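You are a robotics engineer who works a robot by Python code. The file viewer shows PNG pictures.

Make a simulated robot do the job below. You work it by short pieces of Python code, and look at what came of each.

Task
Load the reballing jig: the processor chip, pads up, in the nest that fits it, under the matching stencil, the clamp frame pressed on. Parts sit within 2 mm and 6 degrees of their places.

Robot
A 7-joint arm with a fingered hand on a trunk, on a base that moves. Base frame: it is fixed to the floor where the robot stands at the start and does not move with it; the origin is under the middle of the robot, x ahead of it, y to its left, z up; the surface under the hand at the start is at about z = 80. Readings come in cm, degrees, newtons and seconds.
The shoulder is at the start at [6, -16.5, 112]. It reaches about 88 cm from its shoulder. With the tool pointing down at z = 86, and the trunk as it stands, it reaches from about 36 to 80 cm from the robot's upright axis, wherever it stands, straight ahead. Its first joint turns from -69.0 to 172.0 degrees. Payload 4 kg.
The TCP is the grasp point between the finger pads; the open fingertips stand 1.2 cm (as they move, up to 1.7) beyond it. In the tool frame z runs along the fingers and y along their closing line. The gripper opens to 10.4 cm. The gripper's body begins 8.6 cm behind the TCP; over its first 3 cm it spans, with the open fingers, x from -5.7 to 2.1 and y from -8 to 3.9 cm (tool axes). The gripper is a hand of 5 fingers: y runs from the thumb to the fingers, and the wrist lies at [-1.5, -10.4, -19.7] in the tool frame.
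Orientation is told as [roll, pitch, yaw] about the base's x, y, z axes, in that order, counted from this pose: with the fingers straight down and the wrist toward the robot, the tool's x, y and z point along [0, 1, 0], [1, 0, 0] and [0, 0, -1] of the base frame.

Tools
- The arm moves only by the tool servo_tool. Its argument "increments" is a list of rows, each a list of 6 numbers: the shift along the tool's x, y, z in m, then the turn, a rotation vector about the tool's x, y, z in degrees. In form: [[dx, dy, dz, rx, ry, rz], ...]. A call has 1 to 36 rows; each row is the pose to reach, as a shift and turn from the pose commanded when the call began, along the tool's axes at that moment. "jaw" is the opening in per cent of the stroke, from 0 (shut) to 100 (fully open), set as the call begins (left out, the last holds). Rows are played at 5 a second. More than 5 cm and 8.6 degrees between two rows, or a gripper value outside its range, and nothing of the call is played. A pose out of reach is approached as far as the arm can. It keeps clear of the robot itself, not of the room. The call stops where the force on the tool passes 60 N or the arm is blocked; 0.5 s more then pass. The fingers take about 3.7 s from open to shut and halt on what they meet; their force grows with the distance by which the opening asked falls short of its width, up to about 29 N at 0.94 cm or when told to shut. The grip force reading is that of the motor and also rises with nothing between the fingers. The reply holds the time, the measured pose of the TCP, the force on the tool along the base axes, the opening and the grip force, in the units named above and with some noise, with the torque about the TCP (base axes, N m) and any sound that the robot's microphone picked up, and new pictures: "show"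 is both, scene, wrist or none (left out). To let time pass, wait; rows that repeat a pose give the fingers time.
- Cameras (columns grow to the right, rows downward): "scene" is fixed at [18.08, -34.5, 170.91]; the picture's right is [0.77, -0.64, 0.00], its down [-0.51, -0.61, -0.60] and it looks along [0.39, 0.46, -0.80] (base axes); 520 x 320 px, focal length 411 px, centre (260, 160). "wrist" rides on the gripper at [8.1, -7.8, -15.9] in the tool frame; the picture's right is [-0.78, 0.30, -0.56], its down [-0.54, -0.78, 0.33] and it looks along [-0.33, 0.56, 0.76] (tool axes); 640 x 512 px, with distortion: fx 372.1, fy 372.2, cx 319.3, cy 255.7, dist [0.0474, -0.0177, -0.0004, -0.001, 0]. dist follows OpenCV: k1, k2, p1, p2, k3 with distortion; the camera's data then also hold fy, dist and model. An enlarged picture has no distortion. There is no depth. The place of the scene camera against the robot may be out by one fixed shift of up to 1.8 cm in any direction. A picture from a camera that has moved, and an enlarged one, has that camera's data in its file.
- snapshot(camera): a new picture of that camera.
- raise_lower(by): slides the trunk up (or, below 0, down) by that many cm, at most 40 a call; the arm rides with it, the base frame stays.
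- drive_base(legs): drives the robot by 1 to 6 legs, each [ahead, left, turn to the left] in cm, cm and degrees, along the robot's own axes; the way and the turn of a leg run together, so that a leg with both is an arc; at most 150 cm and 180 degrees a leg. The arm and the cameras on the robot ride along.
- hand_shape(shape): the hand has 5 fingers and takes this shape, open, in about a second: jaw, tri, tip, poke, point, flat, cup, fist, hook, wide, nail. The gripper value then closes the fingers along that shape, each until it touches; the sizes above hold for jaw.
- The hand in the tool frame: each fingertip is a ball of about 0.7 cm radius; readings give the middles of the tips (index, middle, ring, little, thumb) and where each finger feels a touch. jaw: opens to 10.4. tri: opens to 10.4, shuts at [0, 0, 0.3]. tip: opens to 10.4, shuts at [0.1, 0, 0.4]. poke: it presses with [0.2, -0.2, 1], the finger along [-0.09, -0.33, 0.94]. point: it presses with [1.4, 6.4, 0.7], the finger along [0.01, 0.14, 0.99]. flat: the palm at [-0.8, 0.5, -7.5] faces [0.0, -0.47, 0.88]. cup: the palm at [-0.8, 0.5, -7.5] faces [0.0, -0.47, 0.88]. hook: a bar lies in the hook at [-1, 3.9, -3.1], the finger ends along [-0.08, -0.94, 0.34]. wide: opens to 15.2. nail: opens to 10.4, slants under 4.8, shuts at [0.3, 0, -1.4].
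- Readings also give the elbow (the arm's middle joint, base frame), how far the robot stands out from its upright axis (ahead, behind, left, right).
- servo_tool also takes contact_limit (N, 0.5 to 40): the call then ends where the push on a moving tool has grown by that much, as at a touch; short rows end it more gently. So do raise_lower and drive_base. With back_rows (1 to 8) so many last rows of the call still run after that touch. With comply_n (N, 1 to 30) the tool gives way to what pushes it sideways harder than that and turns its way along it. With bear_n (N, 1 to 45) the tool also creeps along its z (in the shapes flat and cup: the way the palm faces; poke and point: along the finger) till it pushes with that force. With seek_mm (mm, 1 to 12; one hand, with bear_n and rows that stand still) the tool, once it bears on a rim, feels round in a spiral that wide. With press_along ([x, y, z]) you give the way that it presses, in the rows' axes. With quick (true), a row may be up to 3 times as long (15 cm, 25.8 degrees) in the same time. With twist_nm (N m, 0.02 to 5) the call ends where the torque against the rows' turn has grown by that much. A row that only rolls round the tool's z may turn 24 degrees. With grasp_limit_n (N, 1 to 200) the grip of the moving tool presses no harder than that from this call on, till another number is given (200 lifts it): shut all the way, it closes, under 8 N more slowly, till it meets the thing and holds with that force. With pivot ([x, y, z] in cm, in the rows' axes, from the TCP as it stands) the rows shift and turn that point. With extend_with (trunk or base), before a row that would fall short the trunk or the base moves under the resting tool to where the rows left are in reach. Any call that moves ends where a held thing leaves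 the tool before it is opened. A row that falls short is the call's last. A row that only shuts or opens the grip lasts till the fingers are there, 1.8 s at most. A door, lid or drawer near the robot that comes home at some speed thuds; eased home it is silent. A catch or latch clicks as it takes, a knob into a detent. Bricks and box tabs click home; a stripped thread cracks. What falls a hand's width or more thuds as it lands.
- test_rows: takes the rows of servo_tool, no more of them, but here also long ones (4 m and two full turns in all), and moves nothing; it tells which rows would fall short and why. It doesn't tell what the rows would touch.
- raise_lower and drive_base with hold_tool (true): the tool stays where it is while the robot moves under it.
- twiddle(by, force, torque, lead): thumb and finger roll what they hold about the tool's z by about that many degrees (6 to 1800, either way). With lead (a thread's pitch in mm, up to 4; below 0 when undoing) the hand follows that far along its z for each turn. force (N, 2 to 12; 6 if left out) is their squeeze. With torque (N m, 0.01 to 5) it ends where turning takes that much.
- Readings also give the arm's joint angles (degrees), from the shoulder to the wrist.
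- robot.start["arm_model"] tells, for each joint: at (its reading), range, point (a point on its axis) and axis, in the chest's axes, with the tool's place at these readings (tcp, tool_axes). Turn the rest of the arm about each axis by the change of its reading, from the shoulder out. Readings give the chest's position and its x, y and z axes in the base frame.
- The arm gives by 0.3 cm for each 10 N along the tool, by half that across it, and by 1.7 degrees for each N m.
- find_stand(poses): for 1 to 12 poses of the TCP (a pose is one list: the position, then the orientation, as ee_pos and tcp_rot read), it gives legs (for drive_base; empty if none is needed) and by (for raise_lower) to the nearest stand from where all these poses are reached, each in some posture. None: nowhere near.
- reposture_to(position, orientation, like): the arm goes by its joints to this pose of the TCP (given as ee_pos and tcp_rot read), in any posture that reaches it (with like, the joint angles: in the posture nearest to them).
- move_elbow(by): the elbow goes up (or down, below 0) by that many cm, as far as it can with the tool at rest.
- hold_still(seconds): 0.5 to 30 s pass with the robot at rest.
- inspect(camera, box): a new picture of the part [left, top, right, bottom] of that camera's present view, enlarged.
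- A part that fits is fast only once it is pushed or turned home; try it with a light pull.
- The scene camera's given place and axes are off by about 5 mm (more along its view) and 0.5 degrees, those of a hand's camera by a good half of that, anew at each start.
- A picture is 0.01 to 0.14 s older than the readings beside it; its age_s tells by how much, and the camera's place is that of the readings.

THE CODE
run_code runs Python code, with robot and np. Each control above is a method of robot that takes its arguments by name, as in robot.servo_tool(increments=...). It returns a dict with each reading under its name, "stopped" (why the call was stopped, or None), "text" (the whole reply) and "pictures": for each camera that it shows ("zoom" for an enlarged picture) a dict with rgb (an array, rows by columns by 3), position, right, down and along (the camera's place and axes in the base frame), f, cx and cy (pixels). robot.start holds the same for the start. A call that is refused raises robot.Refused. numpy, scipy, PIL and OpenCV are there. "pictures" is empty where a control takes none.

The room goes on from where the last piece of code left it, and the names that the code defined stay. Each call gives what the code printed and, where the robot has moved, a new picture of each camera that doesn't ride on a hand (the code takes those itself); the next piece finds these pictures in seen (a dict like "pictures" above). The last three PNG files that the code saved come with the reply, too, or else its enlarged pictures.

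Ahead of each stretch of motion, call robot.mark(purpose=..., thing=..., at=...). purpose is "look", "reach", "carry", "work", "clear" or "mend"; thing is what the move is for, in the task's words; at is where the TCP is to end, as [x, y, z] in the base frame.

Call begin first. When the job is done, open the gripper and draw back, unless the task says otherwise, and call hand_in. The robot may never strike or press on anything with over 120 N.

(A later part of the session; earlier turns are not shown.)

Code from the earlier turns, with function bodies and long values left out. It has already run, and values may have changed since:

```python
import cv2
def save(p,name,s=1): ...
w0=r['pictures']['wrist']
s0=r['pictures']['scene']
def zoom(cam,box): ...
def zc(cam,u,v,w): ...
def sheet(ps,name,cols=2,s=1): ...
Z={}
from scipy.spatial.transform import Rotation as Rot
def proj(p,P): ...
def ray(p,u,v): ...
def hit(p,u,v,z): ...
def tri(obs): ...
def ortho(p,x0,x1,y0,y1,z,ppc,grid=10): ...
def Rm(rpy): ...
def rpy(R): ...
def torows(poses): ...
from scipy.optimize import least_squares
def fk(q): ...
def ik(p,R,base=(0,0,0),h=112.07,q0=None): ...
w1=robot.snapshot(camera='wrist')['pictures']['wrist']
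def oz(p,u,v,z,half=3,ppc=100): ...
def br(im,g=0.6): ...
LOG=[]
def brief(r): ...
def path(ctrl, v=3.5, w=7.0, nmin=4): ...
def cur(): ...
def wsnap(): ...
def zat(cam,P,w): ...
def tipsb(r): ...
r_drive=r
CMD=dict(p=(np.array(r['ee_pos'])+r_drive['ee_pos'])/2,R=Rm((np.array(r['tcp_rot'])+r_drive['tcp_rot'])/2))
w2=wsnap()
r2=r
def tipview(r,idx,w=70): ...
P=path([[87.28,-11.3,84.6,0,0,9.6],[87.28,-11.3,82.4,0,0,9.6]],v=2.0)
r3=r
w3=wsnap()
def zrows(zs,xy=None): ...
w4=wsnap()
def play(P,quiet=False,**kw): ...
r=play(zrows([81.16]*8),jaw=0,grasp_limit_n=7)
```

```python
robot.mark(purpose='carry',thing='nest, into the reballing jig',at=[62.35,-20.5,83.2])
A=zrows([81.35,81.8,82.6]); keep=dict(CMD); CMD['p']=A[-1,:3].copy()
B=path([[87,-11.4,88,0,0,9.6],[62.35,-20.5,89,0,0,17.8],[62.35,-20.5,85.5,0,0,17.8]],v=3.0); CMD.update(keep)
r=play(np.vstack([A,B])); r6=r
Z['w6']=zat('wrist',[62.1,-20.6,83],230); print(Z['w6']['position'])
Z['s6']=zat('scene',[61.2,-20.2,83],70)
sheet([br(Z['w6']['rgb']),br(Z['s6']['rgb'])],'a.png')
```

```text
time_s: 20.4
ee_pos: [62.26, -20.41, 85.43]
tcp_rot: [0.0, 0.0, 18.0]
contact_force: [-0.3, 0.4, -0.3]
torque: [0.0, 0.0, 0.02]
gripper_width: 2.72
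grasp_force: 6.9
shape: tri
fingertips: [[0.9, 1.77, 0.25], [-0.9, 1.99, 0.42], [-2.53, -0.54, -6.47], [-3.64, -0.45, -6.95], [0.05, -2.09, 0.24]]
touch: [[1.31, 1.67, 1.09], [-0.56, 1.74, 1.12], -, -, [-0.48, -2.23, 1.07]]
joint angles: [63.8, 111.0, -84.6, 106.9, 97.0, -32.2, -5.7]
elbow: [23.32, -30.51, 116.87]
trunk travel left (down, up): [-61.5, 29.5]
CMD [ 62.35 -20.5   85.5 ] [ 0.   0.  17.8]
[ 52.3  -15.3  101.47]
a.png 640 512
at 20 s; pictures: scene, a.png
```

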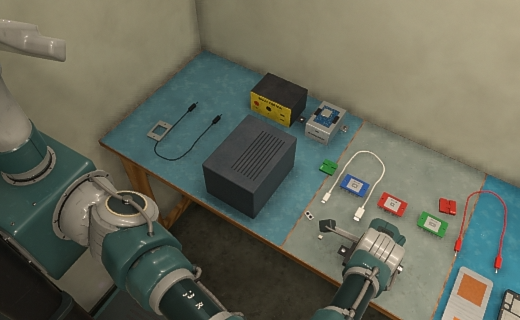

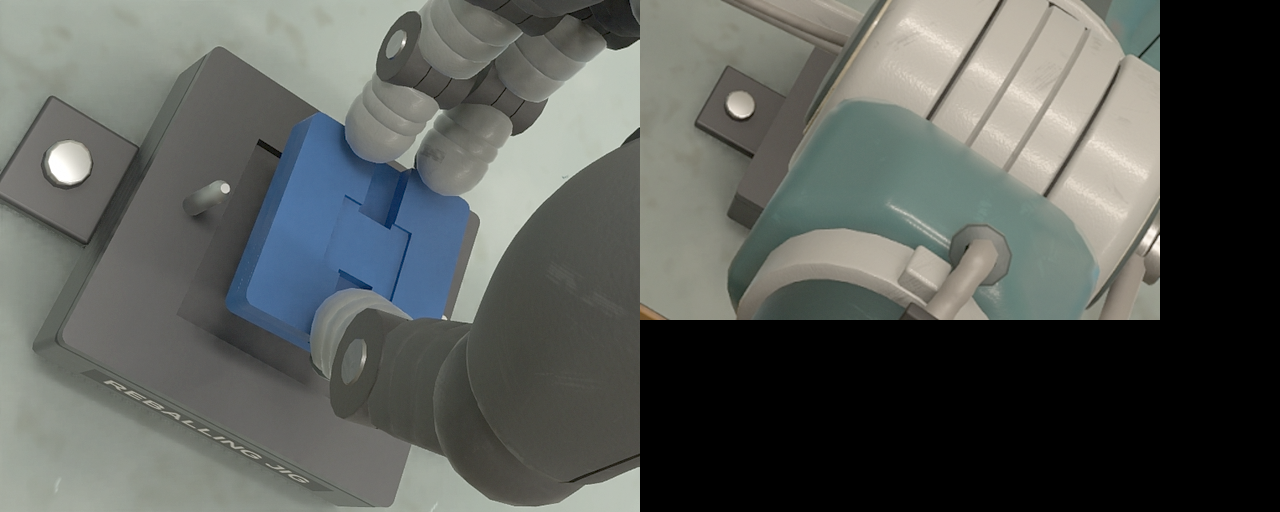

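```python
from scipy.ndimage import map_coordinates, gaussian_filter
def TP(x,P): return np.asarray(P,float)@Rot.from_euler('xyz',x[3:6],degrees=True).as_matrix().T+x[:3]
def sample(segs,n=14):
    t=np.linspace(0.04,0.96,n)[None,:,None]; S=np.array(segs,float)
    A=S[:,0][:,None];B=S[:,1][:,None]
    return (A+(B-A)*t).reshape(-1,3),np.repeat((S[:,1]-S[:,0])/np.linalg.norm(S[:,1]-S[:,0],axis=1)[:,None],n,0)
def edgefit(pics,model,x0,free,search=(10,5,3,2),n=14,thr=1.2,verbose=True):
    if isinstance(pics,dict): pics=[pics]
    x=np.array(x0,float); free=list(free)
    ims=[gaussian_filter(p['rgb'].astype(float),(0.9,0.9,0)) for p in pics]
    for s in search:
        obs=[]
        for p,im in zip(pics,ims):
            M,D=sample(model(x[6:]),n); a=proj(p,TP(x,M)); b=proj(p,TP(x,M+0.01*D)); t=b-a; t/=np.linalg.norm(t,axis=1)[:,None]; nr=np.stack([-t[:,1],t[:,0]],1)
            o=np.arange(-s-0.5,s+0.51,0.1); prof=0
            for k in (-2,-1,0,1,2):
                Q=a[:,None]+o[None,:,None]*nr[:,None]+k*t[:,None]-0.5
                prof=prof+np.stack([map_coordinates(im[...,c],[Q[...,1],Q[...,0]],order=1,mode='nearest') for c in range(3)],-1)/5
            g=np.linalg.norm(prof[:,10:]-prof[:,:-10],axis=2); g=gaussian_filter(g,(0,4),mode='nearest'); k=g.argmax(1); off=o[5:-5][k]
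            ok=(g.max(1)>thr)&(k>0)&(k<g.shape[1]-1)&(a[:,0]>4)&(a[:,1]>4)&(a[:,0]<im.shape[1]-4)&(a[:,1]<im.shape[0]-4)
            obs.append((a+off[:,None]*nr,nr,ok))
        def f(v):
            y=x.copy(); y[free]=v; M,_=sample(model(y[6:]),n); W=TP(y,M)
            return np.concatenate([(((proj(p,W)-q)*nr).sum(1))[ok] for p,(q,nr,ok) in zip(pics,obs)])
        sol=least_squares(f,x[free],loss='soft_l1' if s>4 else 'cauchy',f_scale=0.5); x[free]=sol.x
    out=[]
    for p,(q,nr,ok) in zip(pics,obs):
        im=br(p['rgb']).copy(); M,_=sample(model(x[6:]),n)
        for (u,v),k in zip(proj(p,TP(x,M)),ok):
            if abs(u)<2000 and abs(v)<2000: cv2.circle(im,(int(u),int(v)),1,(255,255,0) if k else (255,0,0),-1)
        out.append(im)
    if verbose: print('fit',x,'med res',np.median(np.abs(sol.fun)).round(2),'n',len(sol.fun))
    return x,out
def pnp(p,M,uv,x0,free=range(6)):
    x=np.array(x0,float); free=list(free)
    def f(v):
        y=x.copy(); y[free]=v; return (proj(p,TP(y,M))-np.array(uv)).ravel()
    s=least_squares(f,x[free]); x[free]=s.x; return x
def nestm(d,full=True):
    a,px,py,h,g=d
    S=[[(-a+.25,a,0),(a-.25,a,0)],[(-a+.25,a,-h),(a-.25,a,-h)],[(0,-a,0),(a-.25,-a,0)],[(px,py,0),(px,g,0)],[(px,-py,0),(px,-g,0)],[(px,-py,0),(-px+.1,-py,0)],
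       [(px,-g,0),(a-.2,-g,0)],[(px,g,0),(a-.4,g,0)],[(-a,a-.25,0),(-a,.8,0)],[(-a,a-.25,-h),(-a,.4,-h)]]
    if full: S+=[[(a,a-.25,0),(a,g,0)],[(a,-a+.25,0),(a,-g,0)],[(-a,-a+.25,0),(-a,-g,0)],[(0,-a,0),(-a+.25,-a,0)]]
    return S
xn,o1=edgefit(Z['w3_nb'],nestm,[87.457,-11.433,80.88,0,0,9.6,2,.72,.82,.8,.4],[0,1,2,3,4,5,7,8,9,10])
def jigm(d,full=True):
    b,c,e,h,dp=d
    S=[[(-c+.3,e,0),(c-.3,e,0)],[(-c,e-.3,0),(-c,-e+.3,0)],[(c,e-.3,0),(c,1.9,0)],[(-c+.3,-e,0),(-2.2,-e,0)],[(b,b,0),(-b,b,0)],[(-b,b,0),(-b,-1,0)],[(b,b,0),(b,1.5,0)],[(b,b,-dp),(b,1.5,-dp)],[(-c+.3,e,-h),(-1.8,e,-h)],[(c-.3,e,-h),(1.8,e,-h)]]
    if full: S+=[[(c,-e+.3,0),(c,1.9,0)],[(c-.3,-e,0),(1.5,-e,0)],[(b,-b,0),(b,1.5,0)],[(b,-b,0),(-b,-b,0)],[(b,-b,-dp),(-b+.3,-b,-dp)],[(b,-b,-dp),(b,1.5,-dp)]]
    return S
print([hit(Z['w_jig'],u,v-512,82.2) for u,v in [(220,569),(525,656),(507,964),(179,893)]])
Z['w6b']=zat('wrist',[62.2,-20.1,84.3],150)
sheet(o1+[br(Z['w6b']['rgb'])],'a.png')
```

```text
fit [ 87.344 -11.343  81.094   0.144  -0.085   9.637   2.      0.726   0.827
   0.797   0.394] med res 0.01 n 196
[array([ 64.222, -15.948,  82.2  ]), array([ 66.479, -23.217,  82.2  ]), array([ 59.888, -25.197,  82.2  ]), array([ 57.721, -17.899,  82.2  ])]
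a.png 640 512
at 20 s; pictures: a.png
```

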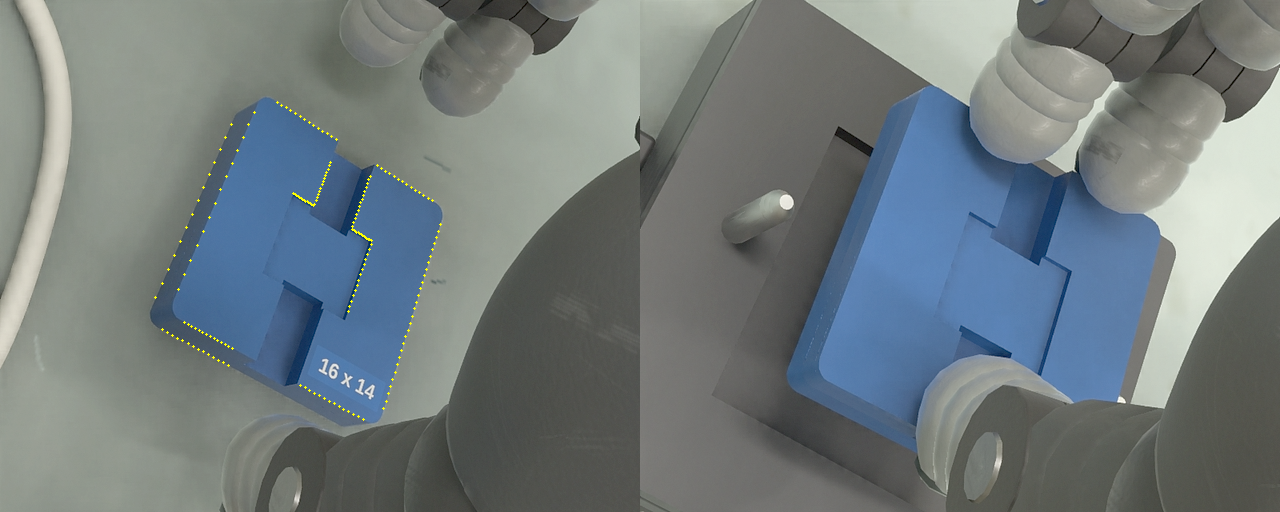

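```python
ND=list(xn[6:])
xj0,o1=edgefit(Z['w_jig'],jigm,[62.07,-20.57,82.2,0,0,17,2.03,3.4,3.8,1.9,.3],[0,1,2,3,4,5,6,8,9,10],search=(8,5,3,2))
JD=list(xj0[6:])
b=JD[0]
x=pnp(Z['w6'],[(b,b,0),(-b,b,0),(3.4,3.8,0),(-3.4,3.8,0)],[(257,139),(177,315),(215,44),(57,340)],xj0,[0,1,2,5])
xj6,o2=edgefit(Z['w6'],lambda d:jigm(d,False)[:8],x,range(6),search=(5,3,2))
x=pnp(Z['w6b'],[(.726,.827,0),(.726,-.827,0),(-.726,.827,0),(2,-.394,0),(-2,2,0),(2,2,0),(-2,2,-.8)],[(970-640,212),(1072-640,271),(936-640,308),(1064-640,175),(812-640,372),(927-640,80),(782-640,385)],[62.1,-20.5,84.5,0,0,17]+ND)
xn6,o3=edgefit(Z['w6b'],lambda d:nestm(d,False),x,range(6),search=(6,3,2))
def rel(xa,xb):
    Rb=Rot.from_euler('xyz',xb[3:6],degrees=True); return np.r_[Rb.inv().apply(xa[:3]-xb[:3]),(Rb.inv()*Rot.from_euler('xyz',xa[3:6],degrees=True)).as_euler('xyz',degrees=True)]
print('nest in jig',rel(xn6,xj6))
sheet(o1+o2+o3,'a.png')
```

```text
fit [ 62.04  -20.546  82.261   0.228  -0.233  17.107   2.03    3.4     3.803
   1.838   0.   ] med res 0.01 n 215
fit [ 62.012 -20.661  82.221   0.185  -0.014  17.16    2.03    3.4     3.803
   1.838   0.   ] med res 0.02 n 96
fit [ 62.044 -20.69   84.78    1.175   1.18   19.534   2.      0.726   0.827
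   0.797   0.394] med res 0.1 n 140
nest in jig [ 0.022 -0.029  2.559  0.991  1.202  2.371]
a.png 640 512
at 20 s; pictures: a.png
```

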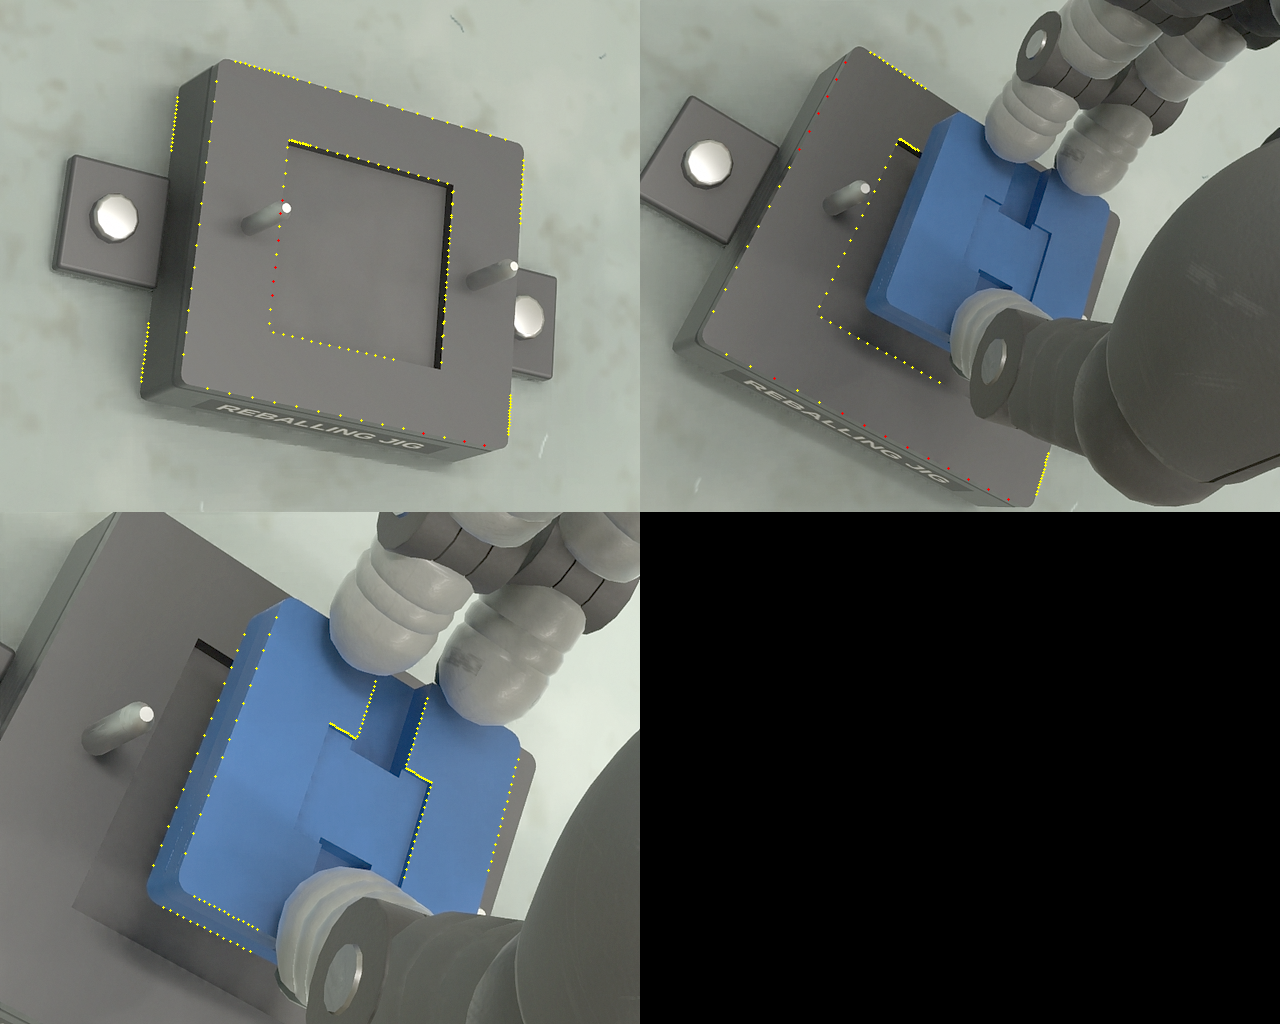

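```python
def goal(xo,xt,off,yaw=0,tilt=1.0):
    # tool pose that brings object pose xo to target pose xt + off (target axes)
    Ro=Rot.from_euler('xyz',xo[3:6],degrees=True); Rt=Rot.from_euler('xyz',xt[3:6],degrees=True)
    dR=(Rt*Rot.from_euler('z',yaw,degrees=True)*Ro.inv()).as_rotvec(); dR[:2]*=tilt; dR=Rot.from_rotvec(dR).as_matrix()
    pd=xt[:3]+Rt.apply(off)
    e=rpy(dR@CMD['R'])
    return np.r_[pd+dR@(CMD['p']-xo[:3]),e]
g=goal(xn6,xj6,[0,0,0.98]); print(g)
r=play(path([g],v=0.6,nmin=5))
def meas_nest(xn_guess,xj_guess):
    pa=zat('wrist',[62.1,-20.6,82.4],250); pb=zat('wrist',[62.1,-20.3,83],150)
    xj,o2=edgefit(pa,lambda d:jigm(d,False)[:5],xj_guess,[0,1,2,5],search=(8,5),verbose=False)
    xj,o2=edgefit(pa,lambda d:jigm(d,False)[:5],xj,range(6),search=(3,2,2),n=24)
    xn,o3=edgefit(pb,lambda d:nestm(d,False),xn_guess,[0,1,5],search=(8,6),verbose=False)
    xn,o3=edgefit(pb,lambda d:nestm(d,False),xn,range(6),search=(5,3,2))
    print('nest in jig',rel(xn,xj)); sheet(o2+o3+[br(pb['rgb'])],'a.png'); return xn,xj
xn7,xj7=meas_nest(np.r_[xj6[:2],xj6[2]+0.98,xj6[3:6],ND],xj6)
```

```text
[ 62.309 -20.479  83.927  -0.954  -1.224  15.446]
time_s: 21.8
ee_pos: [62.31, -20.52, 84.01]
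tcp_rot: [-0.9, -1.1, 15.9]
contact_force: [0.6, 0.2, 0.6]
torque: [0.01, 0.02, 0.03]
gripper_width: 2.72
grasp_force: 6.5
shape: tri
fingertips: [[0.9, 1.77, 0.25], [-0.9, 1.99, 0.42], [-2.53, -0.54, -6.47], [-3.64, -0.45, -6.95], [0.05, -2.09, 0.24]]
touch: [[1.3, 1.71, 1.15], [-0.54, 1.76, 1.13], -, -, [-0.54, -2.3, 1.07]]
joint angles: [61.7, 110.7, -86.1, 108.1, 90.2, -27.4, 1.7]
elbow: [23.46, -30.18, 117.09]
trunk travel left (down, up): [-61.5, 29.5]
CMD [ 62.309 -20.479  83.927] [-0.954 -1.224 15.446]
fit [ 61.929 -20.65   82.301   0.237  -1.43   17.526   2.03    3.4     3.803
   1.838   0.   ] med res 0.11 n 108
fit [ 62.089 -20.688  83.276   0.247   0.16   17.142   2.      0.726   0.827
   0.797   0.394] med res 0.1 n 140
nest in jig [ 0.165 -0.081  0.971  0.     1.589 -0.391]
a.png 640 512
at 22 s; pictures: scene, a.png
```

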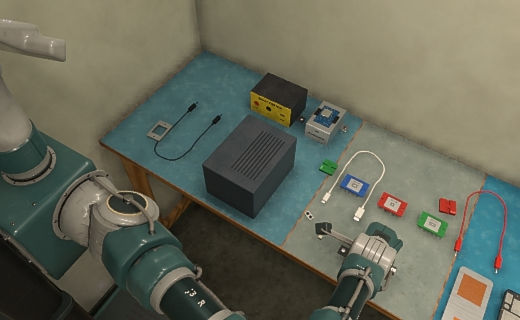

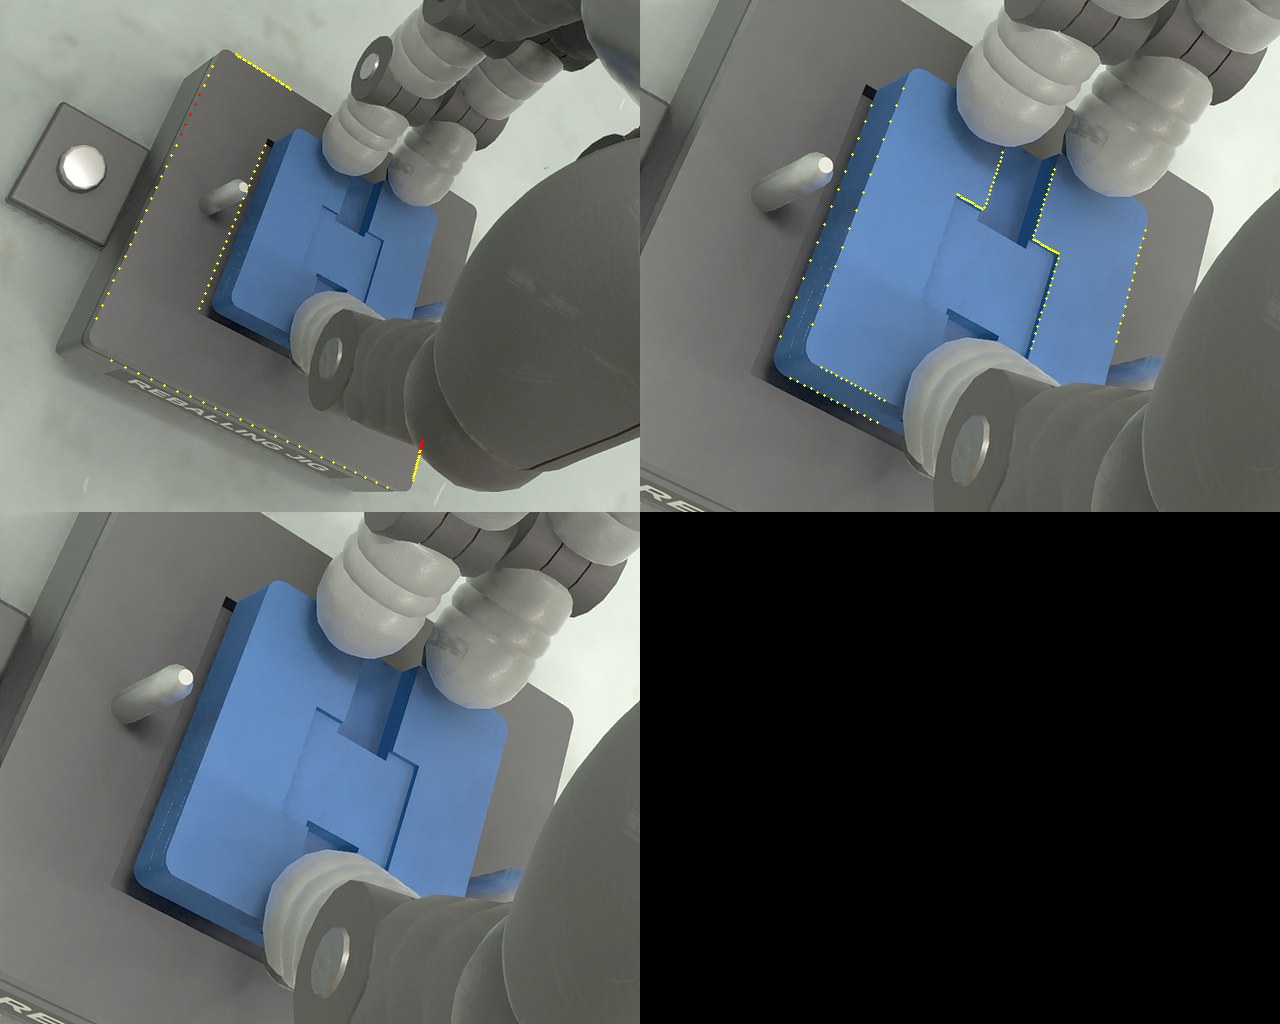

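```python
def jigm2(d):
    b,c,e,h,dp=d
    return [[(c,e-.3,0),(c,2.0,0)],[(c,-e+.3,0),(c,-2.9,0)],[(c-.3,-e,0),(2.4,-e,0)],[(-c+.3,-e,0),(-2.6,-e,0)],[(b,b,0),(-b,b,0)],[(-b,b,0),(-b,0.2,0)],[(b,b-.02,0),(b,1.9,0)],[(-c+.3,e,-h),(-1.8,e,-h)],[(c-.3,e,-h),(2.0,e,-h)]]
pa=zat('wrist',[62.1,-20.6,82.4],250)
for free in ([0,1,2,5],range(6)):
    xj7,o=edgefit(pa,jigm2,xj6,free,search=(5,3,2,2),n=20); print(rel(xn7,xj7))
sheet(o,'a.png')
```

```text
fit [ 62.014 -20.651  82.223   0.185  -0.014  17.068   2.03    3.4     3.803
   1.838   0.   ] med res 0.0 n 179
[ 0.06  -0.054  1.054  0.062  0.175  0.073]
fit [ 62.013 -20.651  82.225   0.218   0.002  17.071   2.03    3.4     3.803
   1.838   0.   ] med res 0.0 n 179
[ 0.061 -0.054  1.052  0.029  0.158  0.07 ]
a.png 640 512
at 22 s; pictures: a.png
```

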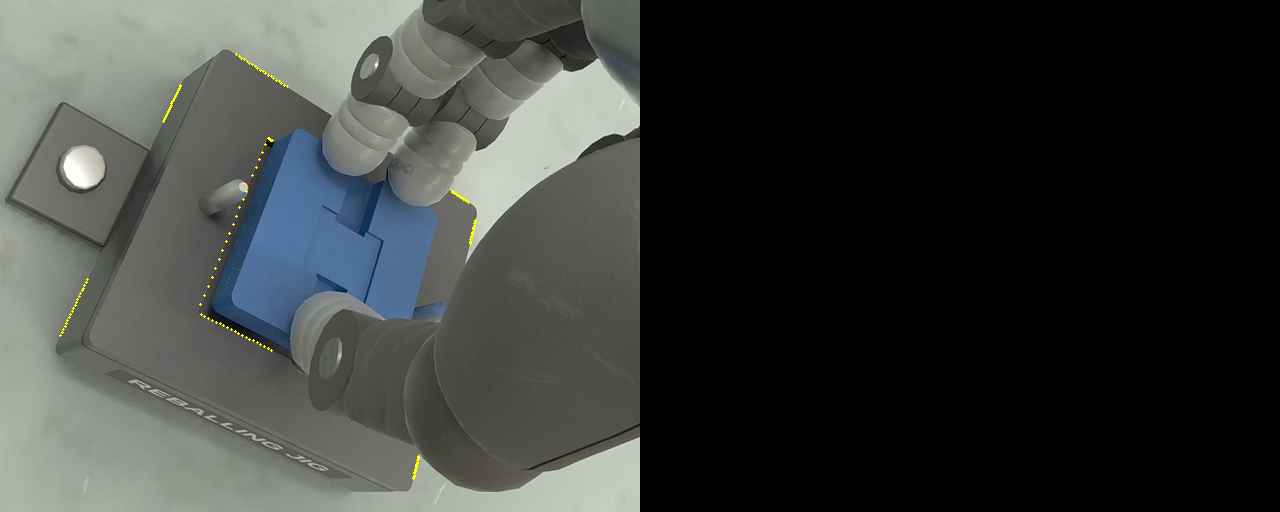

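```python
g=goal(xn7,xj7,[0,0,0.98],tilt=0); print(g)
P=np.tile(g,(8,1)); P[:,2]-=np.arange(8)*0.085
r=play(P,contact_limit=2.0)
def meas_nest(h):
    pa=zat('wrist',[62.1,-20.6,82.4],250); pb=zat('wrist',[62.1,-20.3,83],150)
    xj,o2=edgefit(pa,jigm2,xj6,[0,1,2,5],search=(7,5,3,2),n=20)
    xn,o3=edgefit(pb,lambda d:nestm(d,False)[:1]+nestm(d,False)[2:9],np.r_[xj[:2],xj[2]+h,xj[3:6],ND],[0,1,5],search=(8,6),verbose=False)
    xn,o3=edgefit(pb,lambda d:nestm(d,False)[:1]+nestm(d,False)[2:9],xn,range(6),search=(5,3,2))
    print('nest in jig',rel(xn,xj)); sheet(o2+o3+[br(pb['rgb'])],'a.png'); return xn,xj
xn8,xj8=meas_nest(0.98+CMD['p'][2]-g[2])
```

```text
[ 62.234 -20.445  83.855  -0.954  -1.224  15.375]
time_s: 24.2
ee_pos: [62.32, -20.47, 83.48]
tcp_rot: [-0.9, -1.0, 15.9]
contact_force: [-0.6, -0.8, -0.1]
torque: [0.0, 0.04, -0.02]
gripper_width: 2.71
grasp_force: 6.9
shape: tri
fingertips: [[0.9, 1.77, 0.25], [-0.9, 1.99, 0.42], [-2.53, -0.54, -6.47], [-3.64, -0.45, -6.95], [0.05, -2.09, 0.24]]
touch: [[1.25, 1.74, 1.17], [-0.55, 1.69, 1.12], -, -, [-0.59, -2.31, 1.11]]
joint angles: [61.4, 110.5, -86.6, 108.0, 89.7, -26.5, 2.1]
elbow: [23.56, -30.24, 117.02]
trunk travel left (down, up): [-61.6, 29.4]
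stopped in row 8: the force on the tool changed by as much as was asked; the commanded pose now lies on the row's line, as far along as the tool got
CMD [ 62.234 -20.445  83.48 ] [-0.954 -1.224 15.375]
fit [ 61.998 -20.713  82.18    0.185  -0.014  13.755   2.03    3.4     3.803
   1.838   0.   ] med res 0.36 n 75
fit [ 62.29  -20.772  82.495  -1.488  -0.741  13.339   2.      0.726   0.827
   0.797   0.394] med res 0.34 n 21
nest in jig [ 0.269 -0.125  0.316 -1.673 -0.728 -0.413]
a.png 640 512
at 24 s; pictures: scene, a.png
```

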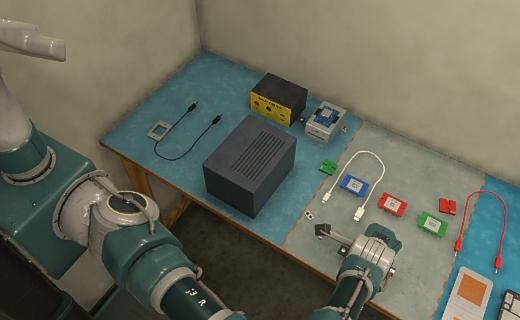

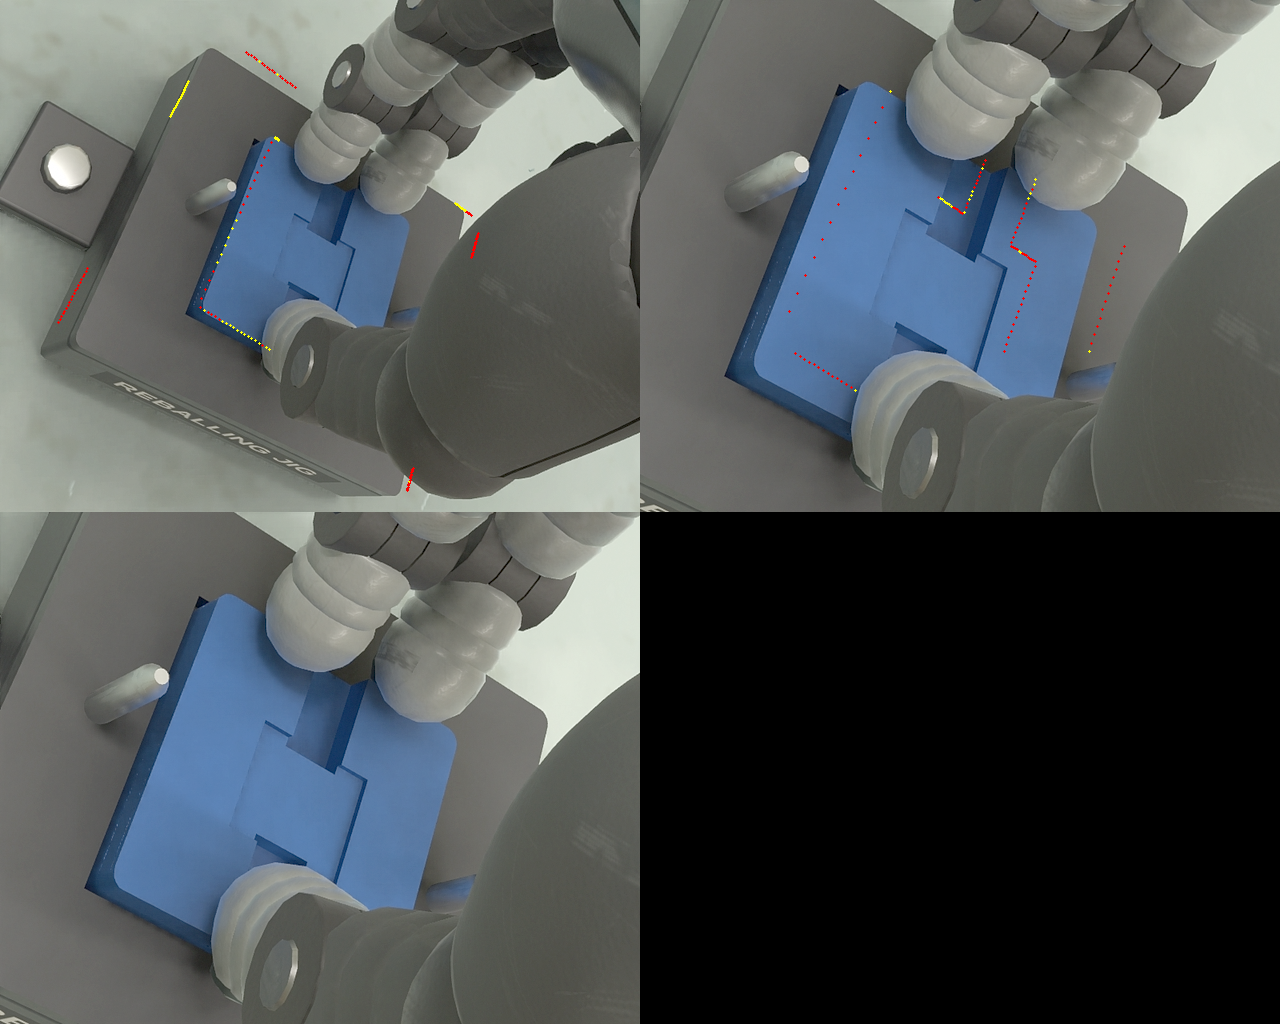

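```python
def camR(p): return np.stack([p['right'],p['down'],p['along']],1)
pa=zat('wrist',[62.1,-20.6,82.4],250); pb=zat('wrist',[62.1,-20.3,83],150)
pairs=[(w0,robot.start),(w1,r_drive),(w2,r2),(w3,r3),(w4,LOG[2]),(Z['w5_nb'],LOG[3]),(Z['w6'],r6),(pa,r)]
for p,q in pairs:
    Rt=Rm(q['tcp_rot']); print(Rt.T@(p['position']-q['ee_pos']),Rot.from_matrix(Rt.T@camR(p)).as_rotvec(degrees=True), camR(p).T@(np.array(q['ee_pos'])-p['position']))
def coarse(p,model,x0,rng=0.5,step=0.03,n=10):
    im=gaussian_filter(p['rgb'].astype(float),(1.5,1.5,0)); gy,gx=np.gradient(im,axis=(0,1))
    x0=np.array(x0,float); M,D=sample(model(x0[6:]),n); W=TP(x0,M); a=proj(p,W); t=proj(p,TP(x0,M+.01*D))-a; t/=np.linalg.norm(t,axis=1)[:,None]
    o=np.arange(-rng,rng+1e-6,step); DX,DY=np.meshgrid(o,o); S=np.stack([DX.ravel(),DY.ravel(),0*DX.ravel()],1)
    A=proj(p,W[None]+S[:,None]); u=np.clip(A[...,0].astype(int),0,im.shape[1]-1); v=np.clip(A[...,1].astype(int),0,im.shape[0]-1)
    g=np.linalg.norm(-gx[v,u]*t[None,:,1,None]+gy[v,u]*t[None,:,0,None],axis=2)
    k=np.sqrt(np.minimum(g,12)).sum(1).argmax(); x=x0.copy(); x[:3]+=S[k]; return x
xj,o2=edgefit(pa,jigm2,coarse(pa,jigm2,xj6),range(6),search=(5,3,2),n=20)
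m=lambda d:nestm(d,False)[:1]+nestm(d,False)[2:9]
xn,o3=edgefit(pb,m,coarse(pb,m,np.r_[xj[:2],xj[2]+.5,xj[3:6],ND]),range(6),search=(5,3,2))
print(rel(xn,xj)); sheet(o2+o3,'a.png')
```

```text
[  8.036  -7.958 -15.978] [-38.811  38.626 143.635] [-0.358  3.438 19.266]
[  8.09   -7.794 -15.822] [-38.559  38.466 143.484] [-0.217  3.547 19.076]
[  7.937  -7.778 -15.911] [-38.749  38.468 143.76 ] [-0.422  3.46  19.092]
[  8.017  -7.901 -16.038] [-38.564  38.576 143.626] [-0.363  3.5   19.276]
[  8.17   -7.94  -15.832] [-38.634  38.427 143.669] [-0.124  3.443 19.198]
[  7.963  -7.908 -15.914] [-38.587  38.588 143.65 ] [-0.339  3.423 19.167]
[  7.938  -7.893 -16.04 ] [-38.554  38.434 143.528] [-0.422  3.449 19.25 ]
[  8.271  -8.062 -15.855] [-38.617  38.36  143.751] [-0.011  3.388 19.321]
fit [ 61.846 -20.505  82.042   0.248   0.012  17.13    2.03    3.4     3.803
   1.838   0.   ] med res 0.01 n 162
fit [ 61.832 -20.522  82.583   0.207  -0.302  17.155   2.      0.726   0.827
   0.797   0.394] med res 0.01 n 112
[-0.018 -0.01   0.541 -0.04  -0.313  0.026]
a.png 640 512
at 24 s; pictures: a.png
```

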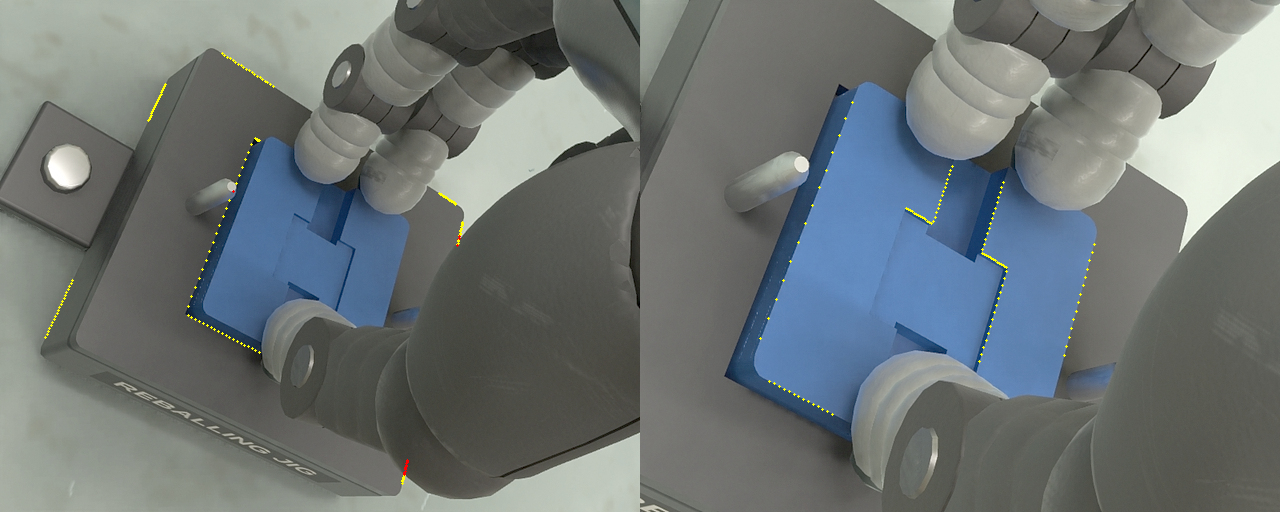

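```python
CT=np.array([8.05,-7.9,-15.92]); CR=Rot.from_rotvec([-38.63,38.49,143.64],degrees=True).as_matrix()
robot.mark(purpose='clear',thing='nest',at=[61.5,-19,91])
c=cur()
A=zrows([c[2]-0.03]*4+[c[2]+0.1,c[2]+0.6]); keep=dict(CMD); CMD['p']=A[-1,:3].copy()
B=path([[62.2,-20.4,88,0,0,17],[61.5,-19,91,0,0,25]],v=3.0); CMD.update(keep)
r=play(np.vstack([A,B]),jaw=48)
Z['w9']=zat('wrist',[62,-20.6,82.4],170); sheet([br(Z['w9']['rgb'])],'a.png')
P=path([[59,-12,102,0,0,60],[54,12,102,0,0,150],[52.9,25.8,101,0,0,196.7],[52.9,25.8,94,0,0,196.7]],w=8); print(len(P))
print(robot.test_rows(increments=torows([(q[:3],Rm(q[3:])) for q in list(P)+[np.array([53.2,24.8,79.5,0,0,196.7])]]))['text'])
```

```text
time_s: 27.6
ee_pos: [61.51, -19.0, 91.01]
tcp_rot: [-0.1, -0.1, 25.3]
contact_force: [-0.1, -0.1, 0.7]
torque: [0.01, 0.01, -0.01]
gripper_width: 4.98
grasp_force: 0.0
shape: tri
fingertips: [[0.9, 3.21, 0.35], [-0.94, 3.14, 0.44], [-2.49, -0.7, -5.46], [-3.66, -0.81, -6.25], [-0.05, -3.23, 0.23]]
joint angles: [66.3, 113.6, -77.4, 108.9, 105.0, -42.0, -15.6]
elbow: [21.43, -30.28, 117.05]
trunk travel left (down, up): [-61.6, 29.4]
CMD [ 61.5 -19.   91. ] [ 0.  0. 25.]
a.png 640 512
26
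every row is in reach
fingertips at the last pose, as now bent (base frame): [[50.3, 23.1, 79.0], [49.8, 24.8, 79.0], [53.1, 27.4, 84.9], [52.8, 28.6, 85.6], [56.3, 25.8, 79.1]]
at 28 s; pictures: scene, a.png
```

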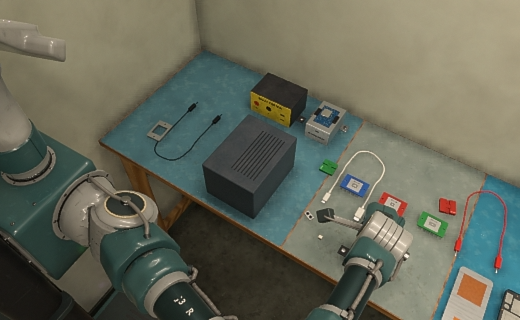

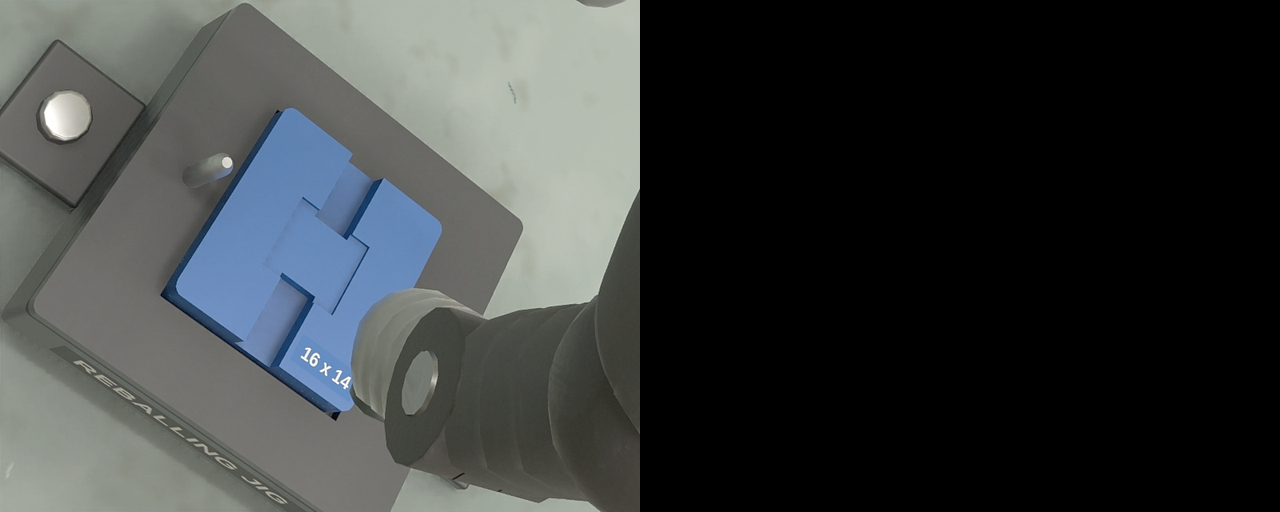

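```python
robot.mark(purpose='reach',thing='processor chip',at=[53.0,25.1,79.8])
r=robot.hand_shape(shape='nail'); print(r['gripper_width'],r['fingertips'])
P=path([[59,-12,102,0,0,60],[54,12,102,0,0,150],[52.9,25.3,101,0,0,196.7],[52.9,25.3,95,0,0,196.7]],w=8); print(len(P))
r=play(P,jaw=26); r10=r
w10=wsnap(); save(w10,'w.png',1.5); print(w10['position'])
tv10=[tipview(r,i,90) for i in (0,4)]
Z['s10']=zat('scene',[53,25,99],110)
Z['w10_chip']=zat('wrist',[53.2,24.8,80.3],80)
sheet([t[1] for t in tv10]+[br(Z['s10']['rgb']),Z['w10_chip']],'a.png')
```

```text
9.15 [[0.0, 5.9, 0.2], [-0.9, -0.27, -4.52], [-2.49, -0.7, -5.46], [-3.66, -0.81, -6.25], [0.04, -5.89, 0.17]]
26
time_s: 34.5
ee_pos: [52.75, 25.3, 94.88]
tcp_rot: [0.0, -0.2, -163.2]
contact_force: [-0.1, 0.3, 0.7]
torque: [0.01, 0.01, 0.01]
gripper_width: 2.73
grasp_force: 0.0
shape: nail
fingertips: [[0.2, 1.99, -1.37], [-0.96, -0.42, -4.68], [-2.49, -0.7, -5.46], [-3.6, -0.76, -6.23], [0.23, -2.06, -1.49]]
joint angles: [83.2, 29.1, -75.9, 92.1, 120.7, -114.5, -104.6]
elbow: [54.98, -0.85, 108.97]
trunk travel left (down, up): [-61.6, 29.4]
CMD [52.9 25.3 95. ] [   0.     0.  -163.3]
[ 62.53  19.85 110.91]
a.png 640 512
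at 35 s; pictures: scene, w.png, a.png
```

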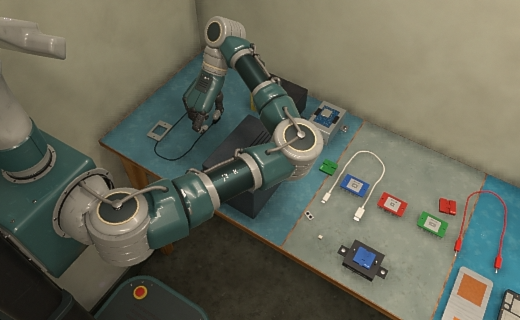

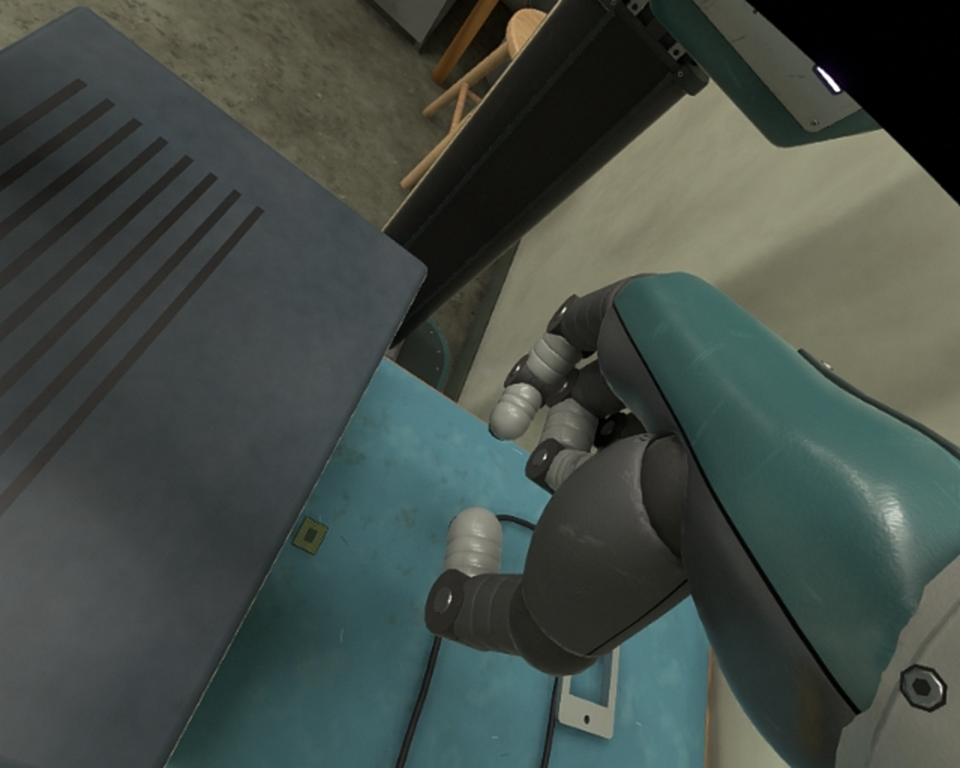

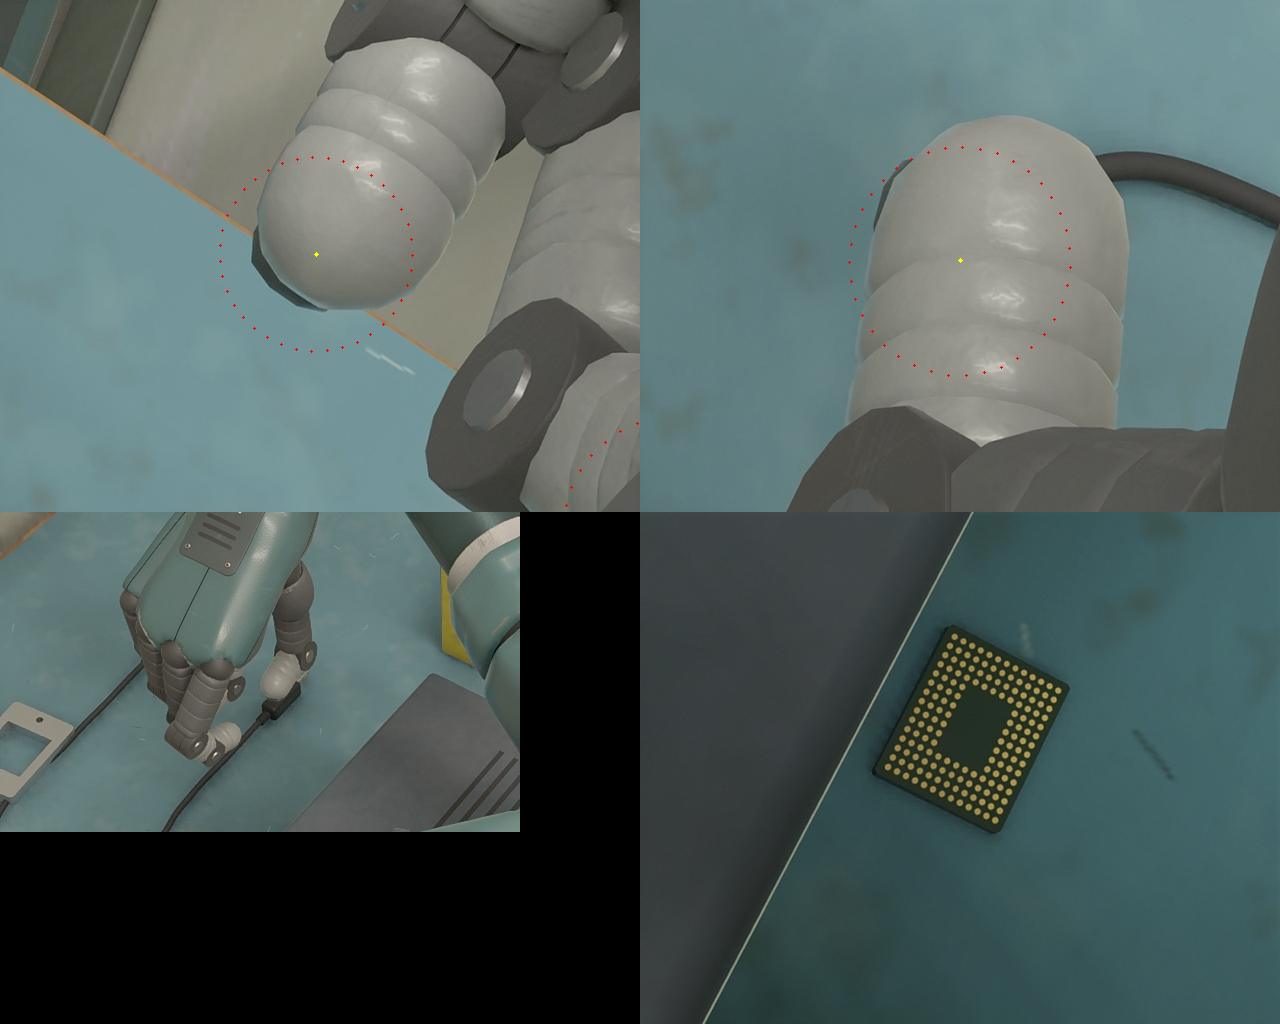

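```python
Z['s10b']=zat('scene',tipsb(r10)[[0,4]].mean(0)+[-1,0,0.5],50)
Z['w10b']=zc('wrist',330,320,260)
Z['w10_frame']=zc('wrist',393,462,90)
sheet([cv2.resize(br(Z['s10b']['rgb']),None,fx=1.6,fy=1.6,interpolation=cv2.INTER_CUBIC),br(Z['w10b']['rgb']),Z['w10_frame']],'a.png')
from scipy import ndimage as ndi
PADS=np.array([(i*.1,j*.1,0) for i in range(-7,8) for j in range(-6,7) if abs(i)>3 or abs(j)>2])
def padblobs(p):
    im=p['rgb'].astype(float); s=gaussian_filter(im[...,0]-im[...,2],0.7); m=s>0.55*np.percentile(s,99.9)
    l,n=ndi.label(m); ar=ndi.sum(m,l,range(1,n+1)); c=np.array(ndi.center_of_mass(s*m,l,range(1,n+1)))[:,::-1]+0.5
    md=np.median(ar); return c[(ar>0.6*md)&(ar<1.6*md)]
def padfit(p,x0,free=range(6)):
    c=padblobs(p); x=np.array(x0,float)
    for it in range(5):
        q=proj(p,TP(x,PADS)); d=np.linalg.norm(c[:,None]-q[None],axis=2); k=d.argmin(1); ok=d.min(1)<(5 if it<2 else 1.5)
        x=pnp(p,PADS[k[ok]],c[ok],x,free)
    print('pads',ok.sum(),'/',len(c),'res',d.min(1)[ok].mean().round(2),x); return x
cs=[(-.7,-.6,0),(-.7,.6,0),(.7,.6,0),(.7,-.6,0)]
xc10=padfit(Z['w10_chip'],pnp(Z['w10_chip'],cs,[(954-640,636-512),(1058-640,690-512),(995-640,820-512),(888-640,767-512)],[53.2,24.8,80.3,0,0,16.7]))
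xc1=padfit(Z['w1_chip'],pnp(Z['w1_chip'],cs,[(325,381),(172,316),(300,132),(448,197)],[53.2,24.8,80.3,0,0,16.7]))
for z in (92,92.3):
    e=[hit(Z['w10_chip'],u-640,v-512,z) for u,v in [(972,512),(703,1023)]]; n=np.array([-np.sin(np.radians(16.9)),np.cos(np.radians(16.9)),0]); print(e,[(xc10[:3]-q)@n for q in e])
print('box corner',tri([(w10,428/1.5,268/1.5),(s0,203,164)]))
```

```text
a.png 832 512
pads 160 / 160 res 0.08 [52.902 24.618 80.526  0.089 -0.052 16.771]
pads 160 / 160 res 0.1 [53.196 24.801 80.326 -1.625 -1.218 16.859]
[array([55.598, 21.866, 92.   ]), array([58.778, 22.813, 92.   ])] [np.float64(3.417123766491886), np.float64(3.435444754258253)]
[array([55.708, 21.834, 92.3  ]), array([58.837, 22.766, 92.3  ])] [np.float64(3.479695272031861), np.float64(3.4977256042546103)]
box corner (array([44.997, 18.525, 92.578]), [0.020885690353562983, 0.02088569035356126])
at 35 s; pictures: a.png
```

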